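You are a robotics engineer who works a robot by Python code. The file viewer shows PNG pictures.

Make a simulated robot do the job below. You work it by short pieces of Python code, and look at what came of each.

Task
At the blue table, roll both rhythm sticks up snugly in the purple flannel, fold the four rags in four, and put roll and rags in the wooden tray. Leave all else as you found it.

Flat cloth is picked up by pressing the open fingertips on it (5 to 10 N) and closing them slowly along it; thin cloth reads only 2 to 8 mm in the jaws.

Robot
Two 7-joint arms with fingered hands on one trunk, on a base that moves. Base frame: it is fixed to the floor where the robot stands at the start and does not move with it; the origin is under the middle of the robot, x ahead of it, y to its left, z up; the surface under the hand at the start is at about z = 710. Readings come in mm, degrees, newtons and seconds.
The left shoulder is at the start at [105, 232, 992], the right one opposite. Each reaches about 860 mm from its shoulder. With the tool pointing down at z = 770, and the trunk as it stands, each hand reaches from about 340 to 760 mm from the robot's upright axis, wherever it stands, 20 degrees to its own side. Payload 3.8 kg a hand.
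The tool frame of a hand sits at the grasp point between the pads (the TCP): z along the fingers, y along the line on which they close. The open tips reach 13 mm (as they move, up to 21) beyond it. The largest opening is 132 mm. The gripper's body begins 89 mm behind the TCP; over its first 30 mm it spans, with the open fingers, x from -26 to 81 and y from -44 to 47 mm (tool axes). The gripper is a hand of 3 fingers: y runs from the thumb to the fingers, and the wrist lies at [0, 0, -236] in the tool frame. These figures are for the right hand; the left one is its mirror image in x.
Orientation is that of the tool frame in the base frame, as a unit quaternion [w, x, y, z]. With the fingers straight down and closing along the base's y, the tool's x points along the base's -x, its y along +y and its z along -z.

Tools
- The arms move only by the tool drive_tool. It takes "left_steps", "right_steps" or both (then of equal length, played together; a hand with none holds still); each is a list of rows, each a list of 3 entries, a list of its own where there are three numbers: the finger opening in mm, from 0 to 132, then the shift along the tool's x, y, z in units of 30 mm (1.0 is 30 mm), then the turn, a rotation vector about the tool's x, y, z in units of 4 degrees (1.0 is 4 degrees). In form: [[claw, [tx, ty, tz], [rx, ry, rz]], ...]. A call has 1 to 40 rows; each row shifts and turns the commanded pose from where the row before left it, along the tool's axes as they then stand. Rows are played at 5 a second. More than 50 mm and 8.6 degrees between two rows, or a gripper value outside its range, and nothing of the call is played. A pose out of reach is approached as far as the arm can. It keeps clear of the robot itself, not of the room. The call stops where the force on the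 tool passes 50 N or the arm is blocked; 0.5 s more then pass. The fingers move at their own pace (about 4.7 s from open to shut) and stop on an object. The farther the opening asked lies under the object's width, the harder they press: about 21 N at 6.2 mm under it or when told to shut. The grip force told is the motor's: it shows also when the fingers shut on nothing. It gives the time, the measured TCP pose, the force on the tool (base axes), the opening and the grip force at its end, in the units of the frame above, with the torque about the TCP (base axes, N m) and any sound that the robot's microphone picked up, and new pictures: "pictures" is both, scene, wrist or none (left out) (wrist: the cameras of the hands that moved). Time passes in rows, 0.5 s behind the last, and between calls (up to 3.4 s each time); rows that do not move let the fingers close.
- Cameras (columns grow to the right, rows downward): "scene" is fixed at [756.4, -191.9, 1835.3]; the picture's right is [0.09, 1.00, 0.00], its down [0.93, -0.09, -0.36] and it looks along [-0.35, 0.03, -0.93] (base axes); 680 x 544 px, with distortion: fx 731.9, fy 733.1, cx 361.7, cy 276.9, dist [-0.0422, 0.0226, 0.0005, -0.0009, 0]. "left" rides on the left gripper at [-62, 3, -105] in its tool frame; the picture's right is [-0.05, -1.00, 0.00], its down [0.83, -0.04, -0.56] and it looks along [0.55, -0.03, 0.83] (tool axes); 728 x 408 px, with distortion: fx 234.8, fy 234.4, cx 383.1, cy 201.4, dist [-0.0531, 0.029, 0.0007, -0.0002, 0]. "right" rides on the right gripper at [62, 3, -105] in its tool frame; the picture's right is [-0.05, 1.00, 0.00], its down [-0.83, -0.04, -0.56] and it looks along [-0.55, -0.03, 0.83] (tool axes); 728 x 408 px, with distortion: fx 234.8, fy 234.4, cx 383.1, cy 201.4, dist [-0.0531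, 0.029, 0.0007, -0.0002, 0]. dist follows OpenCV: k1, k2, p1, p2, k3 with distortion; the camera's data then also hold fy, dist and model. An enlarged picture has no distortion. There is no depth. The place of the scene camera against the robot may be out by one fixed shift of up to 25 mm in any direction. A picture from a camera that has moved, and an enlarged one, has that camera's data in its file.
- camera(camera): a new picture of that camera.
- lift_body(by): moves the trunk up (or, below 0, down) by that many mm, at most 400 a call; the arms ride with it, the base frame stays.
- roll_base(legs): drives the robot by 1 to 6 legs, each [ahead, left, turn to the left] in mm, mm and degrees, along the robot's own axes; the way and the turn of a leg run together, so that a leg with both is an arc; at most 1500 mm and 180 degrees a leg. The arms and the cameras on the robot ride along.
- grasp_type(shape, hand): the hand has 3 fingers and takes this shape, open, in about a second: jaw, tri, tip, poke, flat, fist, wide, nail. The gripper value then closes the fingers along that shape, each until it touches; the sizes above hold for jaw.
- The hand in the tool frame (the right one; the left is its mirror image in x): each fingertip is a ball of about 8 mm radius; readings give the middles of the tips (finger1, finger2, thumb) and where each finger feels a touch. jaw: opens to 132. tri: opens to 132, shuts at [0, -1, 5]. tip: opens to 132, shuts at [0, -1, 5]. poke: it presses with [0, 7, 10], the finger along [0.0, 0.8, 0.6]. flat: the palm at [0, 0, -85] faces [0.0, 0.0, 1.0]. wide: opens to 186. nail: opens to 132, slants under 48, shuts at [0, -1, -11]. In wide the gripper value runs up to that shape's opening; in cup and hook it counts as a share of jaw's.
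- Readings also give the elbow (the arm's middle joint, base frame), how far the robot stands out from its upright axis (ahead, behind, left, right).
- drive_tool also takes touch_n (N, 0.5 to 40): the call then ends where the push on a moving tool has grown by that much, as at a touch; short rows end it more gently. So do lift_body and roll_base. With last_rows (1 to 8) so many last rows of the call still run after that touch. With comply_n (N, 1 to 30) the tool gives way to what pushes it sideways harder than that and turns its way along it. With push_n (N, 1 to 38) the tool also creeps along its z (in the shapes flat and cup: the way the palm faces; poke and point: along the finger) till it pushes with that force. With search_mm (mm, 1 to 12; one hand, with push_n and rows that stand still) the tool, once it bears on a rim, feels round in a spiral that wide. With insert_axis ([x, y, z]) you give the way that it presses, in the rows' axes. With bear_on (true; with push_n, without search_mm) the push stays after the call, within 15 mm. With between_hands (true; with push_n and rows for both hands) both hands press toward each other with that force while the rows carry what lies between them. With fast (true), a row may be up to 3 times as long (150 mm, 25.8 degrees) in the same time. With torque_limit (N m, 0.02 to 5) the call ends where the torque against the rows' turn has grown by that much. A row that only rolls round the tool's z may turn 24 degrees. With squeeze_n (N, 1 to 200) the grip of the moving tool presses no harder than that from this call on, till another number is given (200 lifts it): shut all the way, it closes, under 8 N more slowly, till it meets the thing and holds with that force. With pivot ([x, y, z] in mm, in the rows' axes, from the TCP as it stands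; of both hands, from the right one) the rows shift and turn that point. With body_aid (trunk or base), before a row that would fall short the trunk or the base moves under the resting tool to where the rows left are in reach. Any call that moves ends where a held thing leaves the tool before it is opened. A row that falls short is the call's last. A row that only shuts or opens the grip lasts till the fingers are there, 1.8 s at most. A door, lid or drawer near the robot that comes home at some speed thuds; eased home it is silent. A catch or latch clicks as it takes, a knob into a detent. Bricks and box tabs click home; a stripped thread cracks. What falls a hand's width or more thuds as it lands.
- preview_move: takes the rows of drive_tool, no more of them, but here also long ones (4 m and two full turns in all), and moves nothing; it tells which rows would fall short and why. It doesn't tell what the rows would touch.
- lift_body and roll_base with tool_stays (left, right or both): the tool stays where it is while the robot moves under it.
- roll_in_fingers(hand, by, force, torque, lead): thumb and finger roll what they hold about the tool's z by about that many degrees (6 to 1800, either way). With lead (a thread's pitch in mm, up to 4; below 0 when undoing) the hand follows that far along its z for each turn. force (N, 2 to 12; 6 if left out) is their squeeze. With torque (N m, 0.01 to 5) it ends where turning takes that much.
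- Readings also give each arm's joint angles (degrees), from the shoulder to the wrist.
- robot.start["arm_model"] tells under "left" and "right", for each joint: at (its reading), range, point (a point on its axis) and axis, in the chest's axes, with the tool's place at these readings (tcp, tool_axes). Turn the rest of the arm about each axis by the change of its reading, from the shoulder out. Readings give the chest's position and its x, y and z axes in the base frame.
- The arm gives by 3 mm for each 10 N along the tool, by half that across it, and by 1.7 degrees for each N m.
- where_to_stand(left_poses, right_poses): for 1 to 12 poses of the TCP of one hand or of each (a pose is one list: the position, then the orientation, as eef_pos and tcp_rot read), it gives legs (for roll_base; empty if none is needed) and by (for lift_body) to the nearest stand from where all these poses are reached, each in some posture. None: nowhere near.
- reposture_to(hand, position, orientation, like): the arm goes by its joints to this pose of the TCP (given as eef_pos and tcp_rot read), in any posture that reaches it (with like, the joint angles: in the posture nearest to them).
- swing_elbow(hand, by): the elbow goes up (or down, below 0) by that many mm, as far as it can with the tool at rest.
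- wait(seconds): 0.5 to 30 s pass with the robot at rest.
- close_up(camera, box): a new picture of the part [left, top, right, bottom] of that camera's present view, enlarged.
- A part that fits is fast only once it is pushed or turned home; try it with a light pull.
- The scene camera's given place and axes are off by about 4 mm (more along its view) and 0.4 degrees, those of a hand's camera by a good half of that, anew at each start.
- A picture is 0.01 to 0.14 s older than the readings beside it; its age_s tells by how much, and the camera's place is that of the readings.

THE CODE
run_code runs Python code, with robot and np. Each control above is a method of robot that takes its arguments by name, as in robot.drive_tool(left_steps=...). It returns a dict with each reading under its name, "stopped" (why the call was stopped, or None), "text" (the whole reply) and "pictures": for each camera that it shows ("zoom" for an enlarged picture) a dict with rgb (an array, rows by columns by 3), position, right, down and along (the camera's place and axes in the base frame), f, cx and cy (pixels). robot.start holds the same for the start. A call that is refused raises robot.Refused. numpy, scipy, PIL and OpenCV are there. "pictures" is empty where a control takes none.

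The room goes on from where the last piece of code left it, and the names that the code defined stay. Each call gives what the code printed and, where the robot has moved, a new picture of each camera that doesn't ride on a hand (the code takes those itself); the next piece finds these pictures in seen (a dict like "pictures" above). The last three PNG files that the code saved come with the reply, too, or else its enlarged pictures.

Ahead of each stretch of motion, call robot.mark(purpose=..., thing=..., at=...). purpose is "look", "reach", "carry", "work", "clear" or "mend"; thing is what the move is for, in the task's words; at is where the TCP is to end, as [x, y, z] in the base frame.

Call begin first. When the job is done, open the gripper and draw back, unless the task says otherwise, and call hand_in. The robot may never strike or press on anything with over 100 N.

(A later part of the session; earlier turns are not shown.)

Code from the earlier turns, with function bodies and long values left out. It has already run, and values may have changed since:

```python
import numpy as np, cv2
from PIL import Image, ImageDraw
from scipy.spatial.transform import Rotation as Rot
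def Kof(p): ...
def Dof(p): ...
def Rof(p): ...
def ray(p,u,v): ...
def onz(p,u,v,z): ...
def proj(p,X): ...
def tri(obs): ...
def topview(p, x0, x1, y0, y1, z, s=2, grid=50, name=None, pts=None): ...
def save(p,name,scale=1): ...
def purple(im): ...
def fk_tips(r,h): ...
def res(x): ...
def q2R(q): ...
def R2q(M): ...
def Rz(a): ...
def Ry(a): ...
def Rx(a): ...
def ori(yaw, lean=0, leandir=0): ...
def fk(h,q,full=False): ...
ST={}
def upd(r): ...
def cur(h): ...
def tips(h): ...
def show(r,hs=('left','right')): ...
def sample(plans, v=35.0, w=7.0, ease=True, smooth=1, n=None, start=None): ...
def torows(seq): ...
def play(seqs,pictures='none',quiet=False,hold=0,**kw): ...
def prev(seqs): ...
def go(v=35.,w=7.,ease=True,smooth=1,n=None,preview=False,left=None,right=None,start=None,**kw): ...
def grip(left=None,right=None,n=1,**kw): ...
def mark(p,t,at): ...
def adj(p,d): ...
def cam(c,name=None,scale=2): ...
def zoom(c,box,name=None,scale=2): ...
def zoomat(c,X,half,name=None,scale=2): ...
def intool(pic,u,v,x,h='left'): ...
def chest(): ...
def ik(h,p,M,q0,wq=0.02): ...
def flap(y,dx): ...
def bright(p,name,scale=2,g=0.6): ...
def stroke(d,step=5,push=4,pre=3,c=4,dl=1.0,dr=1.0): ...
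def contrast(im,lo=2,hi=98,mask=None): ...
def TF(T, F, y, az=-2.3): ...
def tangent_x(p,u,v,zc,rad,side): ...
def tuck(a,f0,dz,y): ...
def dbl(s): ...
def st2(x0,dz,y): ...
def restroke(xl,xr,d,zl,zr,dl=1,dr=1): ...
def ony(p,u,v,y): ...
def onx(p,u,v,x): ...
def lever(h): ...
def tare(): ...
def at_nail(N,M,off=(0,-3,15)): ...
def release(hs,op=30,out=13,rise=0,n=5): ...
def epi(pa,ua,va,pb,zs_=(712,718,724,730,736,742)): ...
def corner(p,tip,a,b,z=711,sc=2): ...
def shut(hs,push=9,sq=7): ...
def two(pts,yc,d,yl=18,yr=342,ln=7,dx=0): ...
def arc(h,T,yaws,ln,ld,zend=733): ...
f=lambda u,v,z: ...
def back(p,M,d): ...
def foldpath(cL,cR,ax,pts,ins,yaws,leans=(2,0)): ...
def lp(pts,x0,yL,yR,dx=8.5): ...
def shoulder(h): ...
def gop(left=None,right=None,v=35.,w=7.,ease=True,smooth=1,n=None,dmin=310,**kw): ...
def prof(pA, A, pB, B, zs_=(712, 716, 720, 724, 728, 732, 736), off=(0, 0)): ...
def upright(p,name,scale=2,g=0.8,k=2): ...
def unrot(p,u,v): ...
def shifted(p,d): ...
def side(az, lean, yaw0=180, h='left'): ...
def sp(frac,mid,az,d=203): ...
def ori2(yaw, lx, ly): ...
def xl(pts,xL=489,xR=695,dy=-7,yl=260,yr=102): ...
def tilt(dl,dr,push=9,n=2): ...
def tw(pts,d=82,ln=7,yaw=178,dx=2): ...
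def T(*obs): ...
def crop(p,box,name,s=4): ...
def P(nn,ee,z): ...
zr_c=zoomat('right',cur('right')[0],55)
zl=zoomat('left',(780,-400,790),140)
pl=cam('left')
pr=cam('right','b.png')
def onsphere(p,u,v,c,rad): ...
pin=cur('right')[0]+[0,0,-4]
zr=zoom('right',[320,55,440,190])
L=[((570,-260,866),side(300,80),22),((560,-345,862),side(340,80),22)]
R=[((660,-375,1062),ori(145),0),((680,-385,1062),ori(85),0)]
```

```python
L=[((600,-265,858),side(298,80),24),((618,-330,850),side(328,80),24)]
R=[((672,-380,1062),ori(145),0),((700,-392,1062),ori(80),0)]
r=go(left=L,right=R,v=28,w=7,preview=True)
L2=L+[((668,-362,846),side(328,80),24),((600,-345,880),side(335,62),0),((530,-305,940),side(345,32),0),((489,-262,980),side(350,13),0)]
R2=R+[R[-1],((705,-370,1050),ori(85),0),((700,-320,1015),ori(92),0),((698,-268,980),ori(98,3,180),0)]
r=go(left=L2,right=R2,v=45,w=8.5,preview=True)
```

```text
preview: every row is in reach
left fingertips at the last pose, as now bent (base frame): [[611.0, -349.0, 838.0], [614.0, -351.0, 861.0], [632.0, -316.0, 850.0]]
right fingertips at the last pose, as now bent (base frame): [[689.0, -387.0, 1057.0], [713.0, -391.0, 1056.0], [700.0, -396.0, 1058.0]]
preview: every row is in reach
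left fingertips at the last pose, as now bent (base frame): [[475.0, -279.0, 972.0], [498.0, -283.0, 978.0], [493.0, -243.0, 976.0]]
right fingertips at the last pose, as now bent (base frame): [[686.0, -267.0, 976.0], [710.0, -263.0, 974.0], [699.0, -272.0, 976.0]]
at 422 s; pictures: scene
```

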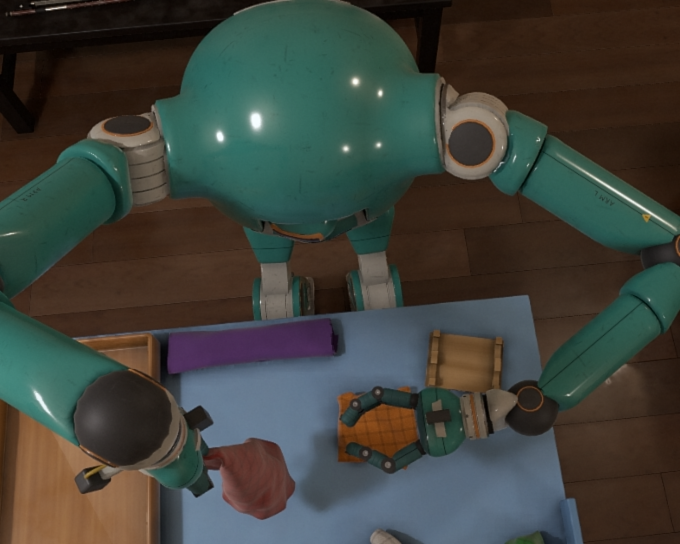

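```python
mark('reach','red rag (second corner)',(618,-330,850))
r=gop(left=L,right=R,v=28,w=7)
pl=cam('left'); upright(pl,'a.png',2,0.8); zr=zoom('right',[300,45,460,200]); bright(zr,'b.png',2,0.9); zs=zoomat('scene',(660,-350,850),120,'c.png')
```

```text
t 426.9 stopped: stopped in row 13 (left hand): the arm was blocked (forearm on something outside); the commanded pose is now the measured one
  left [ 604.7 -274.2  857.9] yaw -147.0 z [ 0.54 -0.82 -0.17] F [0.2, -0.7, -0.4] gap 23.2 gf 0.1 q [62, 43, -32, 136, 29, -47, -64]
  right [ 677.1 -382.4 1062.1] yaw 134.3 z [ 0. -0. -1.] F [-0.1, -0.3, -0.1] gap 0.0 gf 7.2 q [159, 58, -93, 68, -60, 109, 92]
  | left joints allow a turn about the tool's z of: [230.0, -170.0]
  | right joints allow a turn about the tool's z of: [80.0, -260.0]
  | the left forearm leant on something, up to 22 N
  | stops so far: 2
  | stopped in row 13 (left hand): the arm was blocked (forearm on something outside); the commanded pose is now the measured one
  err left [-13.3  55.8   7.9] 25.0
  err right [-22.9   9.6   0.1] 54.3
at 429 s; pictures: scene, a.png, b.png, c.png
```

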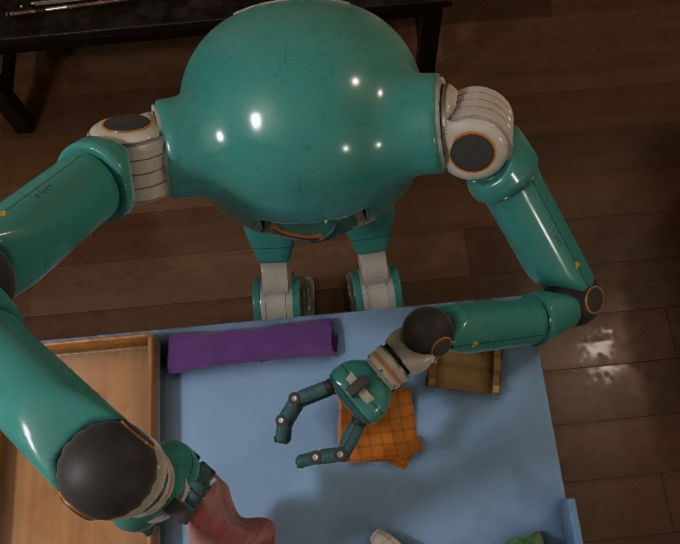

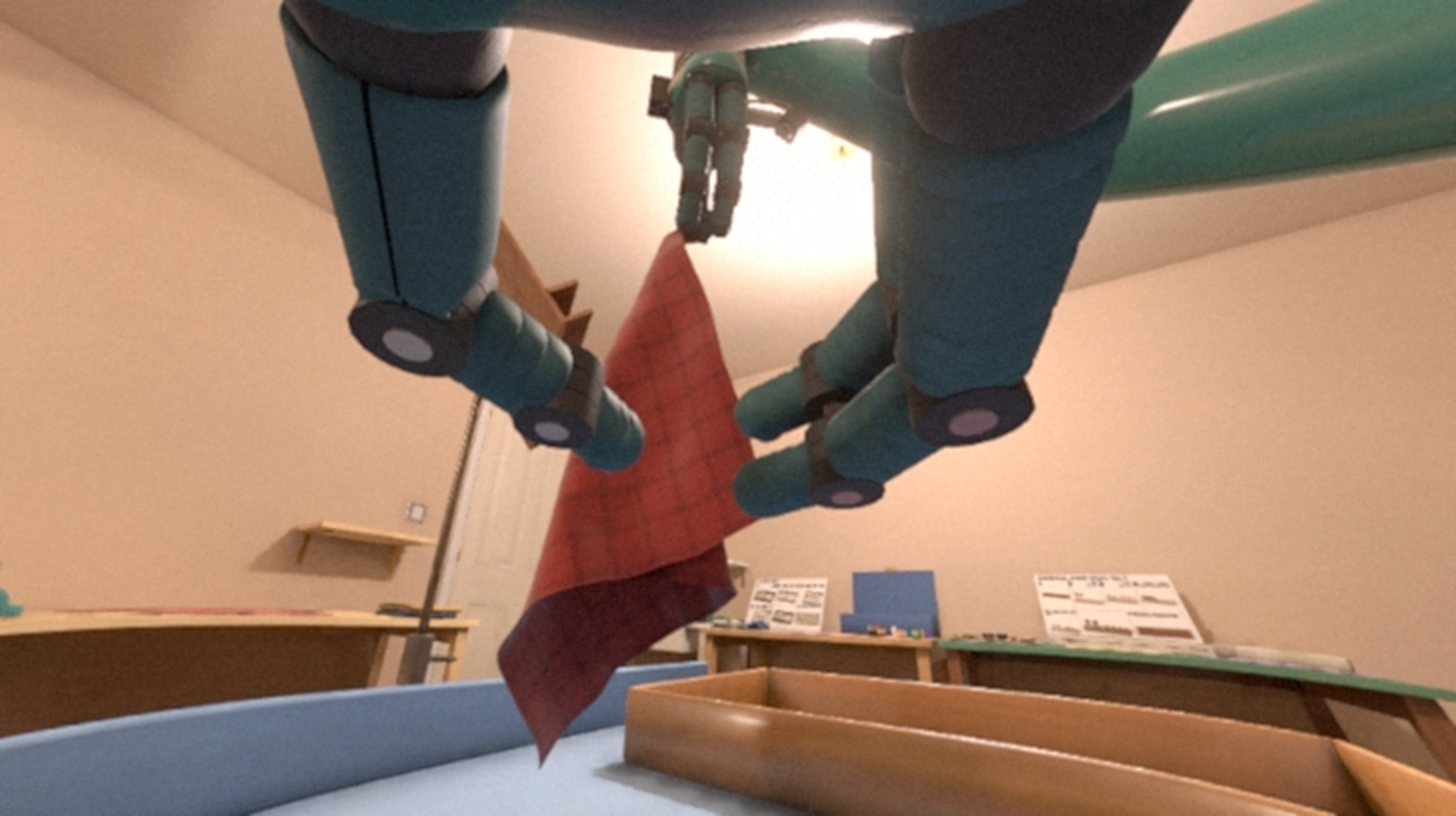

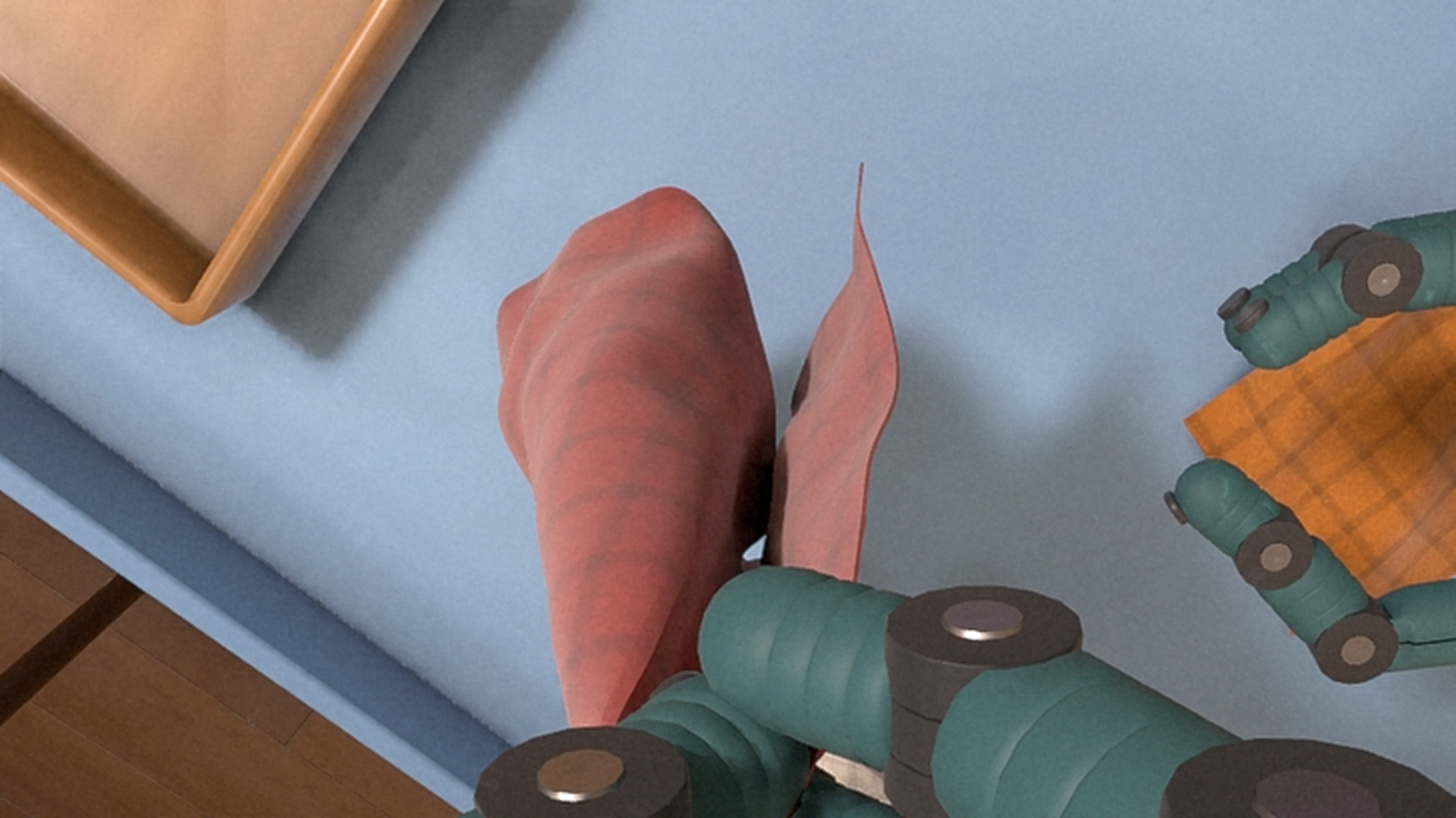

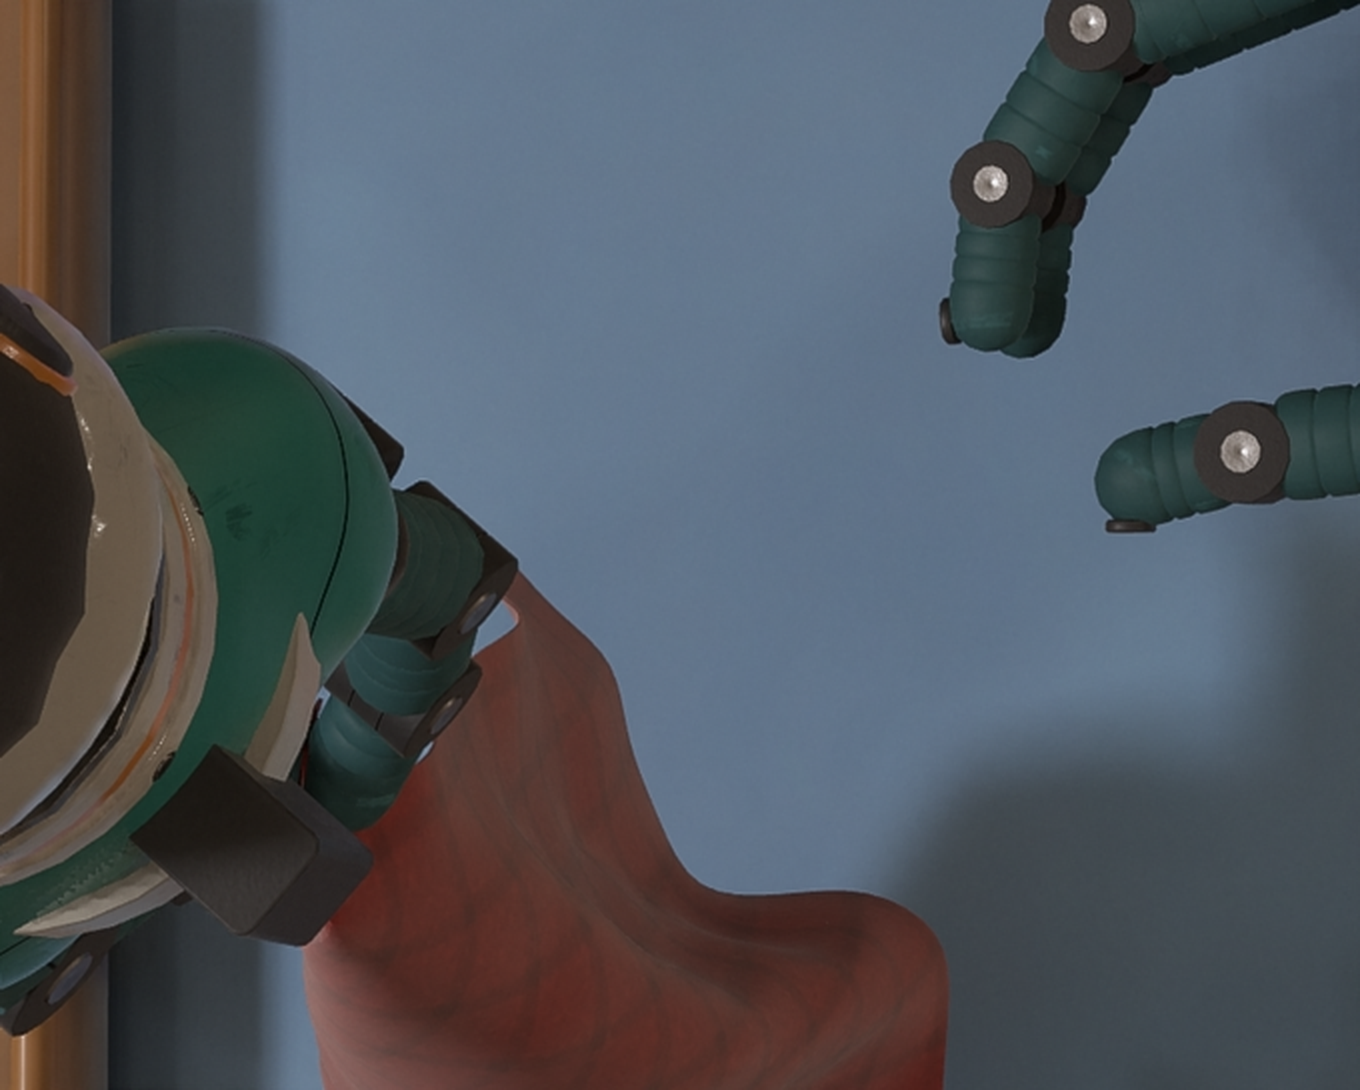

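```python
print(ST['left_elbow'], cur('left')[0]-236*cur('left')[1][:,2], shoulder('left'))
zs=zoomat('scene',(460,20,740),150,None); bright(zs,'c.png',2,0.7)
s0=robot.start['pictures']['scene']; s1=robot.camera(camera='scene')['pictures']['scene']
im=np.hstack([s0['rgb'][280:420,390:600],s1['rgb'][280:420,390:600]]); Image.fromarray(im).resize((420*4,140*4),Image.LANCZOS).save('a.png')
```

```text
[404.0, 173.1, 756.1] [477.71267911 -79.54538484 898.88537704] [188.10112  17.4134  986.63532]
at 430 s; pictures: c.png, a.png
```

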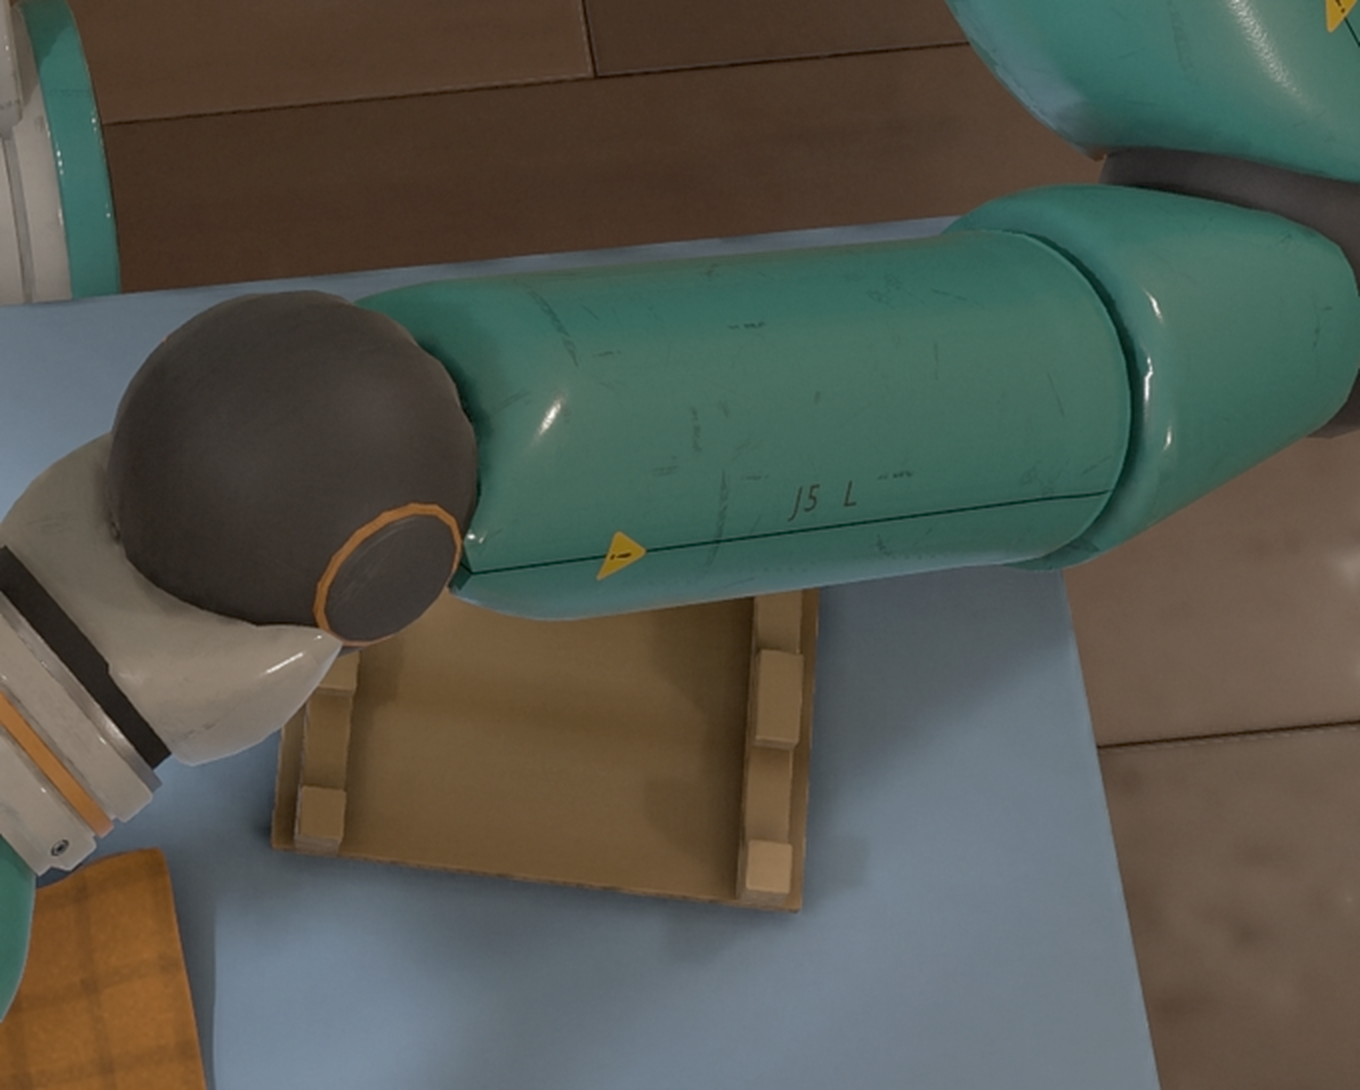

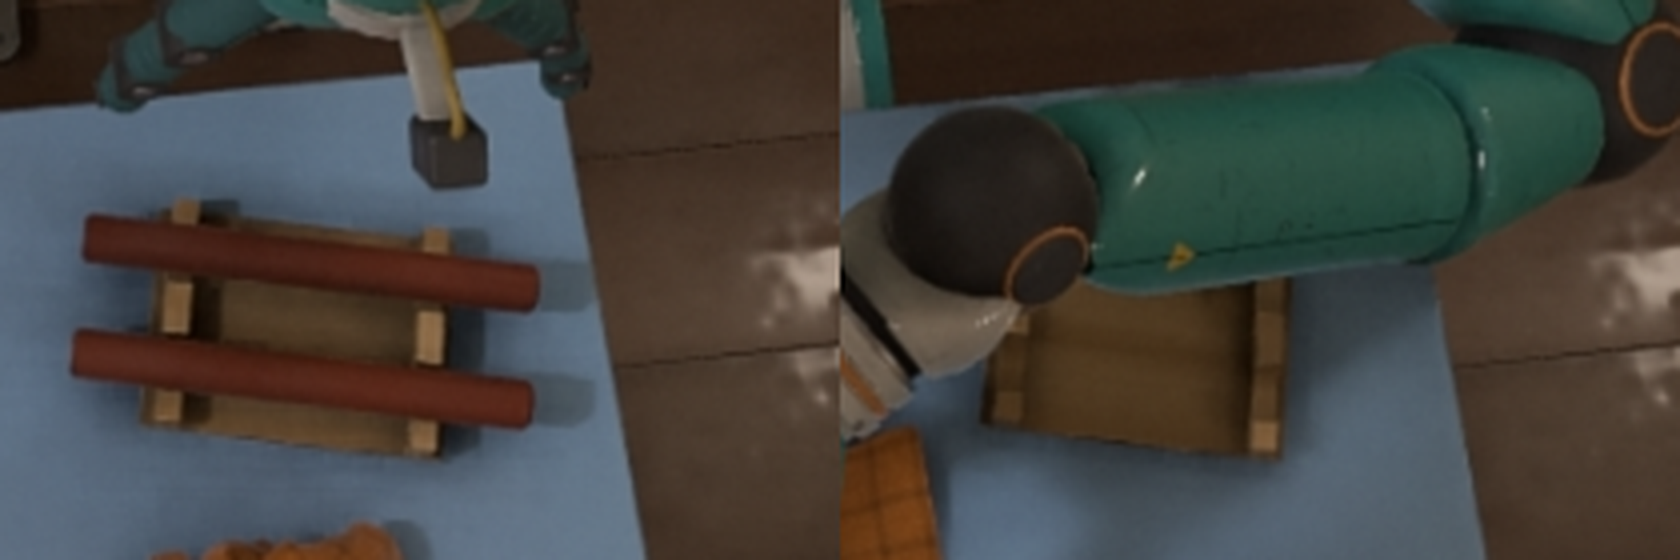

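```python
AM=robot.start['arm_model']; print(AM['left']); print([k for k in ST if 'chest' in k], [ST[k] for k in ST if 'chest' in k])
```

```text
{'at': [139.1, 44.59, -71.05, 100.18, -68.73, 98.15, -1.27], 'range': [[-66.0, 170.0], [-23.0, 147.0], [-147.0, 147.0], [2.0, 144.0], [-164.0, 164.0], [-115.0, 115.0], [-172.0, 172.0]], 'point': [[20.0, 173.9, 0.0], [33.4, 232.3, 34.2], [89.6, 255.7, 109.4], [221.9, 281.7, 292.7], [233.0, 189.4, 328.9], [220.1, -10.9, 354.7], [250.4, -10.9, 308.8]], 'axis': [[0.0, -0.9553, -0.2955], [-0.7558, -0.1935, 0.6256], [-0.5813, -0.2414, -0.777], [0.8127, -0.1258, -0.5689], [0.0638, 0.9898, -0.1277], [0.8345, 0.0173, 0.5507], [-0.5508, -0.0001, 0.8346]], 'slides': [False, False, False, False, False, False, False], 'tcp': [350.3, -10.8, 157.5], 'tool_axes': [[-0.8346, 0.0049, -0.5508], [0.004, 1.0, 0.0028], [0.5508, 0.0001, -0.8346]]}
['chest position', 'chest axes'] [[181.1, -223.2, 982.7], [[0.8318, 0.0015, -0.555], [-0.0018, 1.0, 0.0], [0.555, 0.001, 0.8318]]]
at 430 s; pictures: none, as the robot has not moved
```

```python
from scipy.optimize import least_squares
def FK(h,q):
    m=AM[h]; Rm=np.eye(3); t=np.zeros(3); pts=[];axs=[]
    for i in range(7):
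        a=np.array(m['axis'][i]); p=np.array(m['point'][i])
        pts.append(Rm@p+t); axs.append(Rm@a)
        Ri=Rot.from_rotvec(a/np.linalg.norm(a)*np.radians(q[i]-m['at'][i])).as_matrix()
        t=Rm@(p-Ri@p)+t; Rm=Rm@Ri
    C=np.array(ST['chest axes']).T; c=np.array(ST['chest position'])
    P_=C@(Rm@np.array(m['tcp'])+t)+c; M_=C@Rm@np.array(m['tool_axes']).T
    return P_,M_,np.array(pts)@C.T+c,np.array(axs)@C.T
def JQ(h): return np.array(ST[h+'_joint angles'],float)
for h in('left','right'):
    P_,M_,pts,axs=FK(h,JQ(h)); print(h,(P_-cur(h)[0]).round(1),np.abs(M_-cur(h)[1]).max().round(3),pts[3].round(),ST[h+'_elbow'])
def jac(h,q):
    P_,M_,pts,axs=FK(h,q); J=np.vstack([np.cross(axs,P_-pts).T/200,axs.T]); return P_,M_,pts,J
def ikstep(h,q,p,M,ez=None,it=25):
    q=q.copy()
    for k in range(it):
        P_,M_,pts,J=jac(h,q); e=np.r_[(p-P_)/200,Rot.from_matrix(M@M_.T).as_rotvec()]
        if ez is not None:
            axs=FK(h,q)[3]; Je=np.zeros(7); Je[:3]=np.cross(axs[:3],pts[3]-pts[:3])[:,2]/200
            J=np.vstack([J,Je*0.3]); e=np.r_[e,0.3*np.clip((ez-pts[3][2])/200,-.1,.1)]
        dq=J.T@np.linalg.solve(J@J.T+1e-4*np.eye(len(e)),e); dq*=min(1,0.15/max(1e-9,np.abs(dq).max())); q+=np.degrees(dq)
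        if np.abs(e).max()<1e-4: break
    return q,FK(h,q)[2][3]
q=JQ('left')
for ez in range(760,1200,50):
    q,el=ikstep('left',q,*cur('left'),ez=ez); print(ez,q.round().astype(int),el.round())
```

```text
left [-0.3 -0.2 -0.1] 0.001 [404. 173. 756.] [404.0, 173.1, 756.1]
right [ 0.3 -0.4 -0.3] 0.001 [ 466. -562. 1186.] [466.2, -562.0, 1186.0]
760 [ 62  44 -33 136  29 -46 -63] [406. 176. 760.]
810 [ 70  53 -43 137  20 -41 -46] [430. 202. 810.]
860 [ 79  60 -54 137  10 -38 -30] [450. 216. 860.]
910 [ 91  65 -67 138  -1 -37 -13] [466. 219. 910.]
960 [104  67 -83 138 -12 -39   4] [480. 214. 960.]
1010 [118  67 -99 138 -22 -42  19] [ 491.  198. 1010.]
1060 [ 132   64 -116  138  -30  -47   34] [ 499.  172. 1060.]
1110 [ 145   57 -131  137  -36  -53   48] [ 503.  131. 1110.]
1160 [ 156   46 -146  137  -40  -64   63] [ 499.   65. 1160.]
at 430 s; pictures: none, as the robot has not moved
```

```python
def sim(h,wps,q0=None,v=40,w=8,ez=None,every=2,start=None):
    q=JQ(h) if q0 is None else q0.copy(); s=sample({h:wps},v,w,True,1,None,start)[h]; rg=np.array(AM[h]['range'])
    for i,(p,M,_) in enumerate(s):
        q,el=ikstep(h,q,p,M,ez=ez); mg=np.minimum(q-rg[:,0],rg[:,1]-q)
        if i%every==0 or i==len(s)-1: print(i,q.round().astype(int),'elbow',el.round(),'margin',int(mg.min()),'j',mg.argmin()+1)
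    return q
q0,_=ikstep('left',JQ('left'),*cur('left'),ez=975,it=60)
Lp=[((618,-330,850),side(328,80),24),((668,-362,846),side(328,80),24),((600,-345,880),side(335,62),0),((530,-305,940),side(345,32),0),((489,-262,980),side(350,13),0)]
q=sim('left',Lp,q0)
print(); q=sim('left',Lp,q0,ez=1000)
```

```text
0 [108  67 -88 138 -15 -39   9] elbow [484. 210. 975.] margin 6 j 4
2 [109  55 -88 138 -10 -63   6] elbow [519. 150. 955.] margin 5 j 4
4 [110  38 -86 130  -6 -84   5] elbow [543.  63. 929.] margin 14 j 4
6 [114  35 -82 125   4 -84   3] elbow [548.  40. 945.] margin 19 j 4
8 [ 120   31  -72  128   30 -100    1] elbow [552.   7. 979.] margin 15 j 6
10 [ 124   28  -59  125   54 -110    3] elbow [ 551.  -14. 1005.] margin 4 j 6
12 [ 127   25  -49  119   74 -119    6] elbow [ 547.  -32. 1025.] margin -4 j 6
14 [ 129   24  -40  112   92 -125   11] elbow [ 545.  -33. 1036.] margin -10 j 6
15 [ 129   25  -38  111   97 -127   14] elbow [ 545.  -32. 1040.] margin -11 j 6

0 [115  67 -96 138 -20 -41  16] elbow [ 489.  202. 1000.] margin 6 j 4
2 [120  54 -99 138 -13 -65  16] elbow [ 527.  134. 1000.] margin 5 j 4
4 [ 124   37 -100  130   -3  -85   20] elbow [ 550.   40. 1000.] margin 14 j 4
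6 [124  35 -92 125   7 -83  14] elbow [ 551.   28. 1000.] margin 19 j 4
8 [123  32 -75 128  32 -98   5] elbow [ 552.    8. 1000.] margin 15 j 4
10 [ 123   27  -58  125   53 -111    2] elbow [ 551.  -16. 1000.] margin 4 j 6
12 [ 123   21  -45  118   70 -125    4] elbow [ 547.  -46. 1000.] margin -9 j 6
14 [ 124   17  -33  112   86 -135   11] elbow [ 543.  -63. 1000.] margin -19 j 6
15 [ 124   16  -30  110   91 -138   15] elbow [ 542.  -68. 1000.] margin -22 j 6
at 430 s; pictures: none, as the robot has not moved
```

```python
mark('mend','left elbow (raise it off the table edge)',cur('left')[0])
r=upd(robot.swing_elbow(hand='left',by=270)); show(r,['left']); print(ST['left_elbow'])
L=[((626,-338,846),side(328,80),24)]
R=[((700,-392,1062),ori(80),0)]
r=go(left=L,right=R,v=20,w=6,preview=True)
```

```text
t 432.3 stopped: None
  left [ 604.9 -274.2  858. ] yaw -147.0 z [ 0.54 -0.83 -0.17] F [0.2, -0.4, -0.7] gap 23.2 gf 0.0 q [122, 66, -104, 138, -24, -42, 24]
  | stops so far: 2
[494.1, 192.0, 1025.1]
preview: every row is in reach
left fingertips at the last pose, as now bent (base frame): [[618.0, -357.0, 833.0], [622.0, -359.0, 857.0], [640.0, -322.0, 845.0]]
right fingertips at the last pose, as now bent (base frame): [[688.0, -387.0, 1057.0], [712.0, -392.0, 1056.0], [699.0, -396.0, 1058.0]]
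at 432 s; pictures: scene
```

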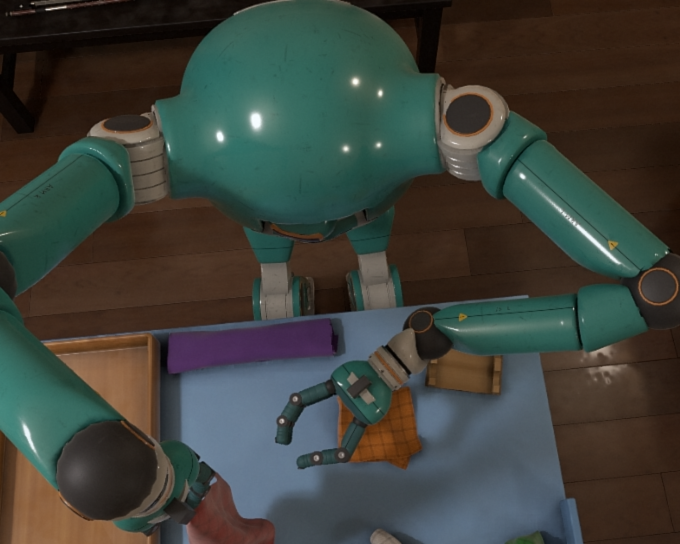

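```python
L=[((622,-305,852),side(307,80),24),((630,-342,846),side(326,80),24)]
R=[((688,-388,1062),ori(112),0),((700,-394,1062),ori(80),0)]
mark('reach','red rag (second corner)',(630,-342,846))
r=gop(left=L,right=R,v=20,w=6); print(ST['left_elbow'])
pl=cam('left'); zl1=zoomat('left',(665,-362,838),70); upright(zl1,'a.png',2,0.8); zr=zoom('right',[300,45,460,200]); bright(zr,'b.png',2,0.9); zs=zoomat('scene',(660,-350,850),120,'c.png')
```

```text
t 435.0 stopped: None
  left [ 630.1 -341.6  846.1] yaw -123.7 z [ 0.82 -0.55 -0.18] F [-0.1, -0.5, -0.2] gap 23.2 gf 0.1 q [123, 38, -99, 129, -4, -83, 18]
  right [ 699.5 -393.3 1061.7] yaw 80.1 z [-0. -0. -1.] F [-0.2, -0.2, -0.1] gap 0.0 gf 6.8 q [161, 56, -101, 61, -57, 108, 138]
  | left joints allow a turn about the tool's z of: [250.0, -260.0]
  | right joints allow a turn about the tool's z of: [40.0, -310.0]
  | stops so far: 2
[550.0, 43.1, 993.1]
at 437 s; pictures: scene, a.png, b.png, c.png
```

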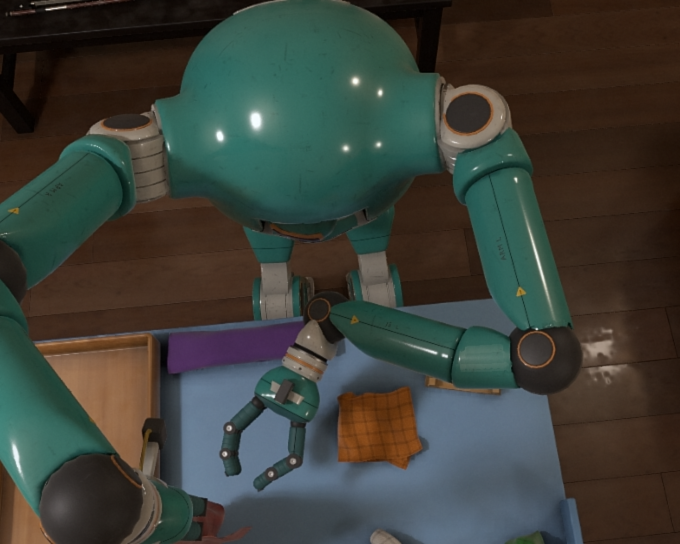

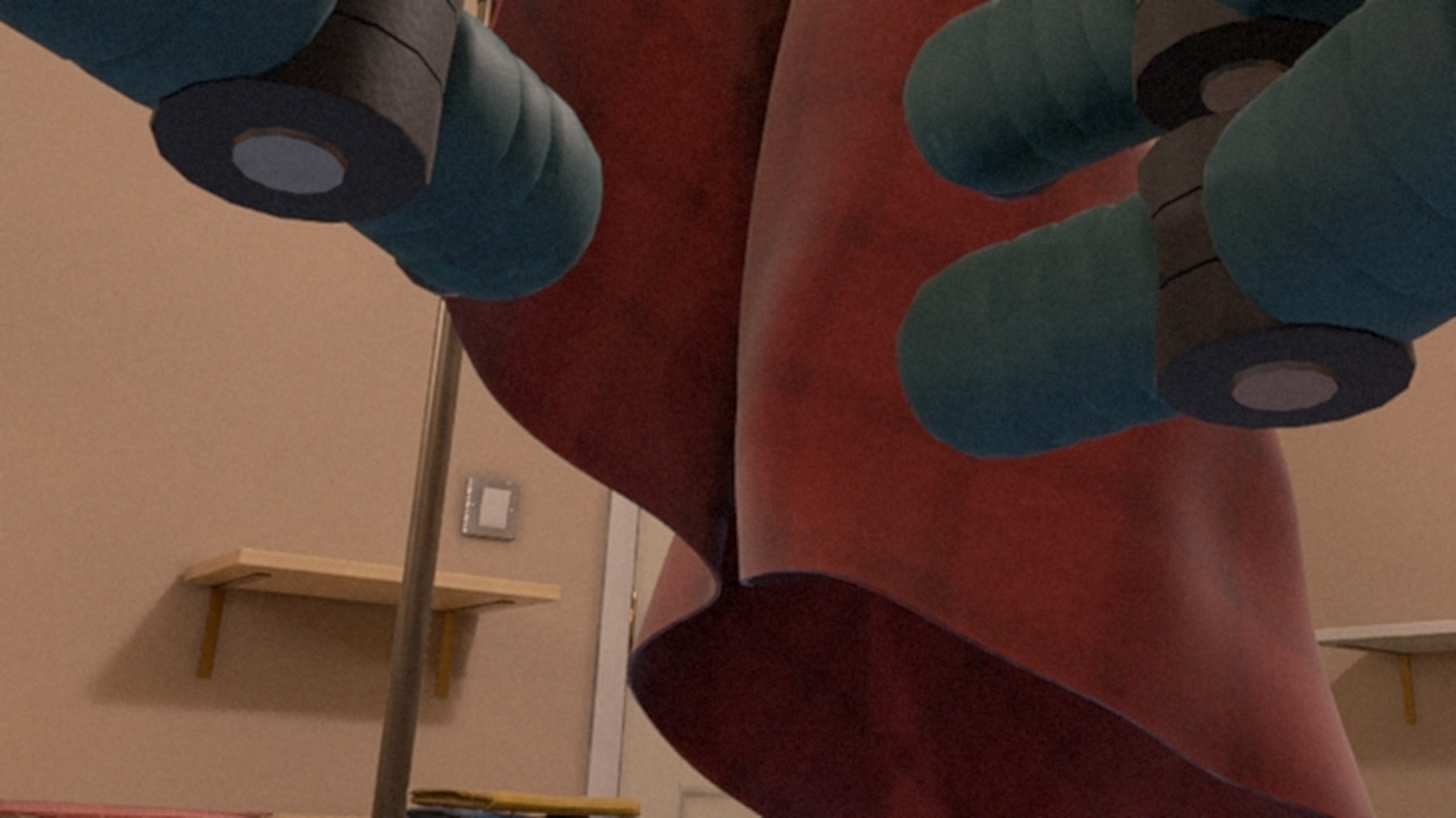

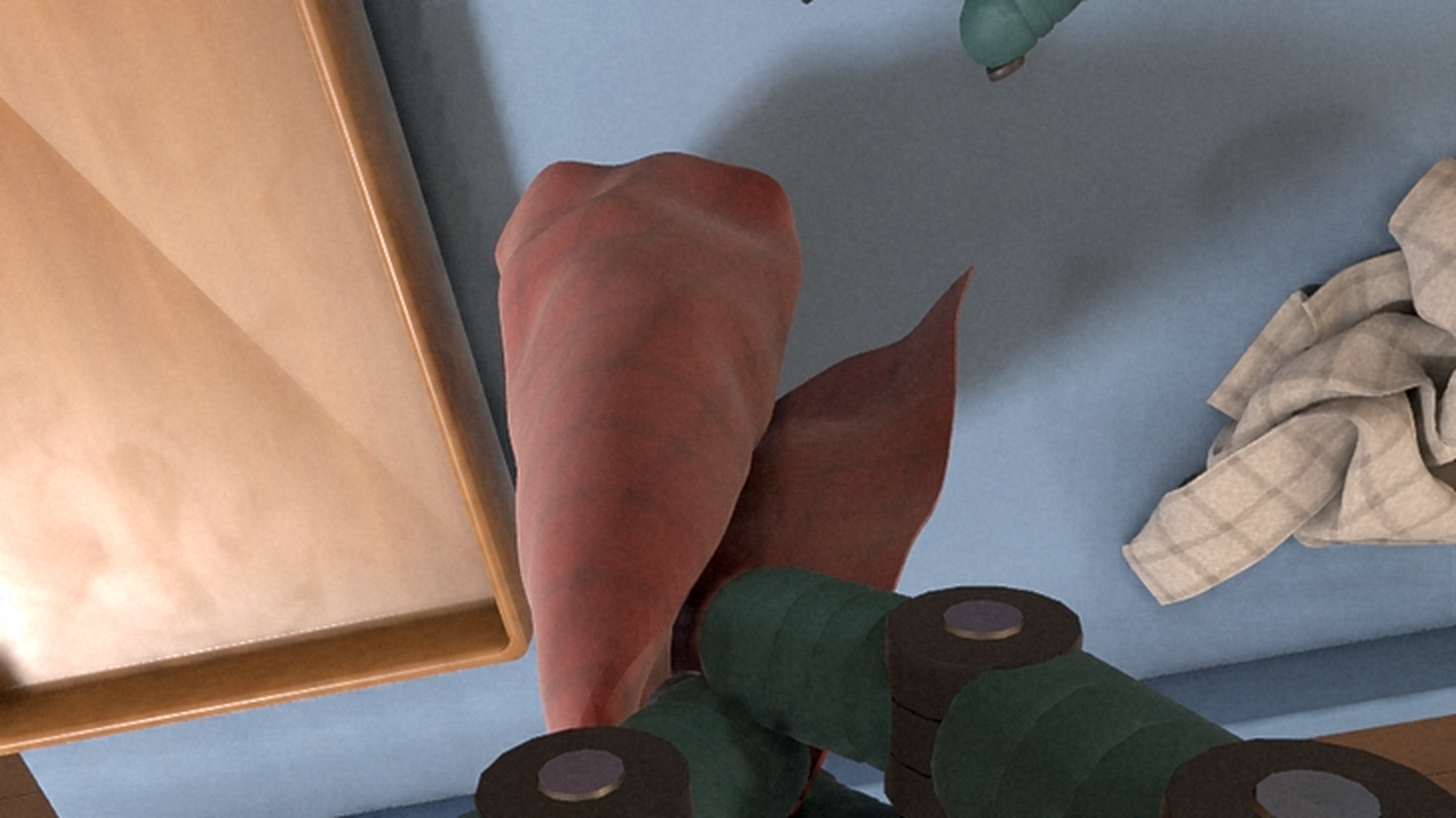

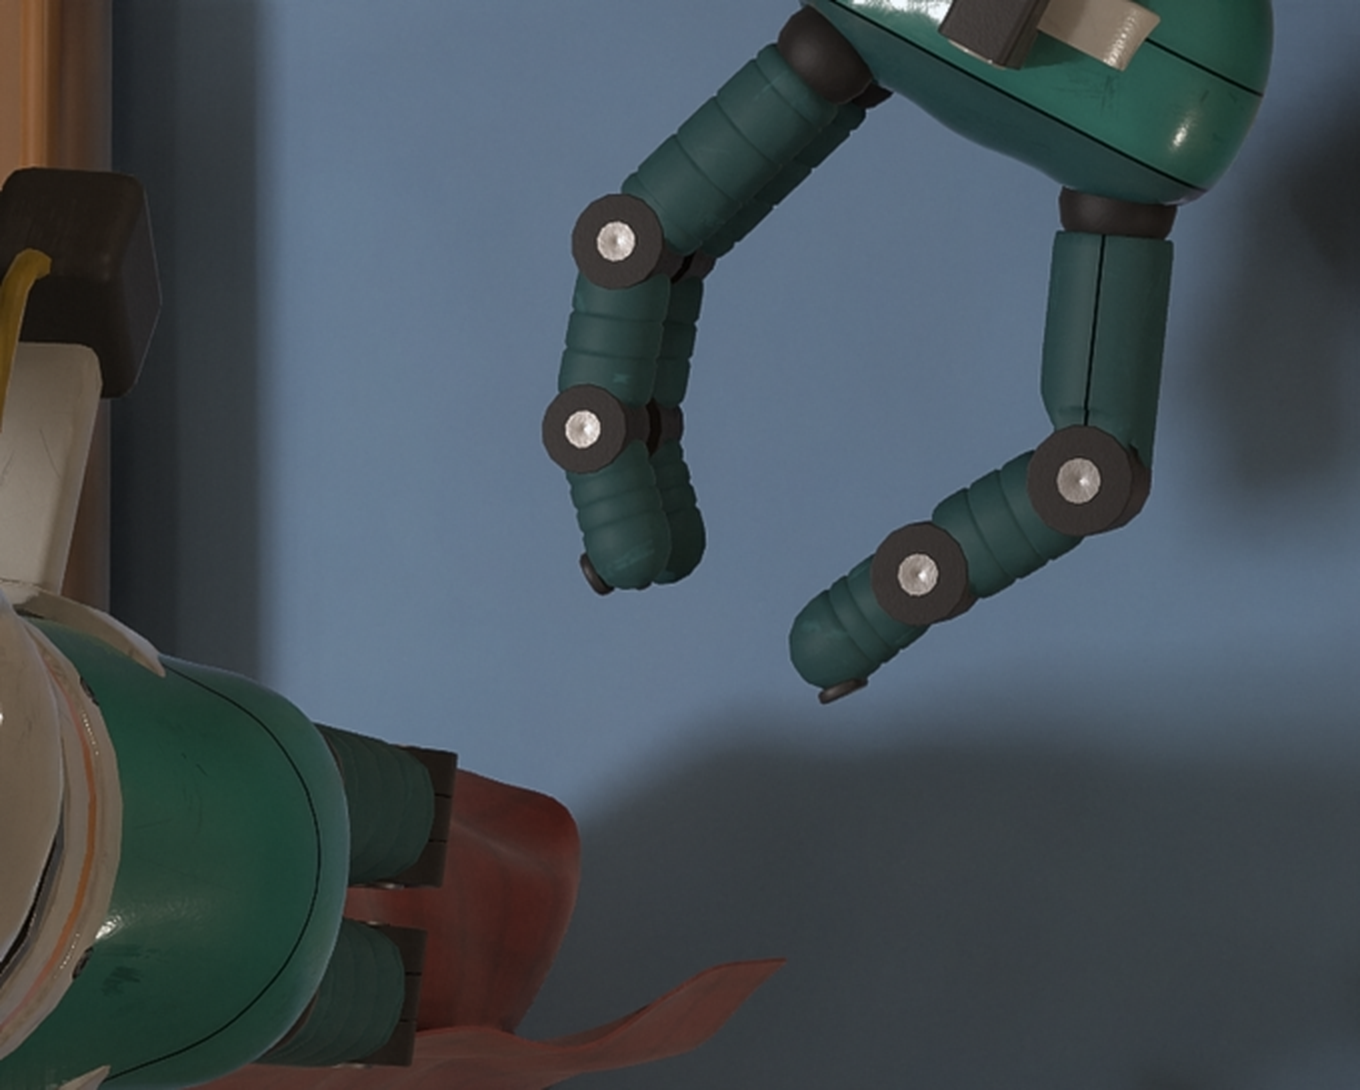

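```python
print(T((shifted(zs,(6,-9,0)),785,960),(zr,972,267)))
pl=cam('left'); upright(pl,'a.png',2,0.8); zr=zoom('right',[300,45,460,200]); bright(zr,'b.png',2,0.9); zs=zoomat('scene',(660,-350,850),120,'c.png')
```

```text
(array([ 701.5, -340.3,  852.9]), [3.7, 3.7])
at 437 s; pictures: a.png, b.png, c.png
```

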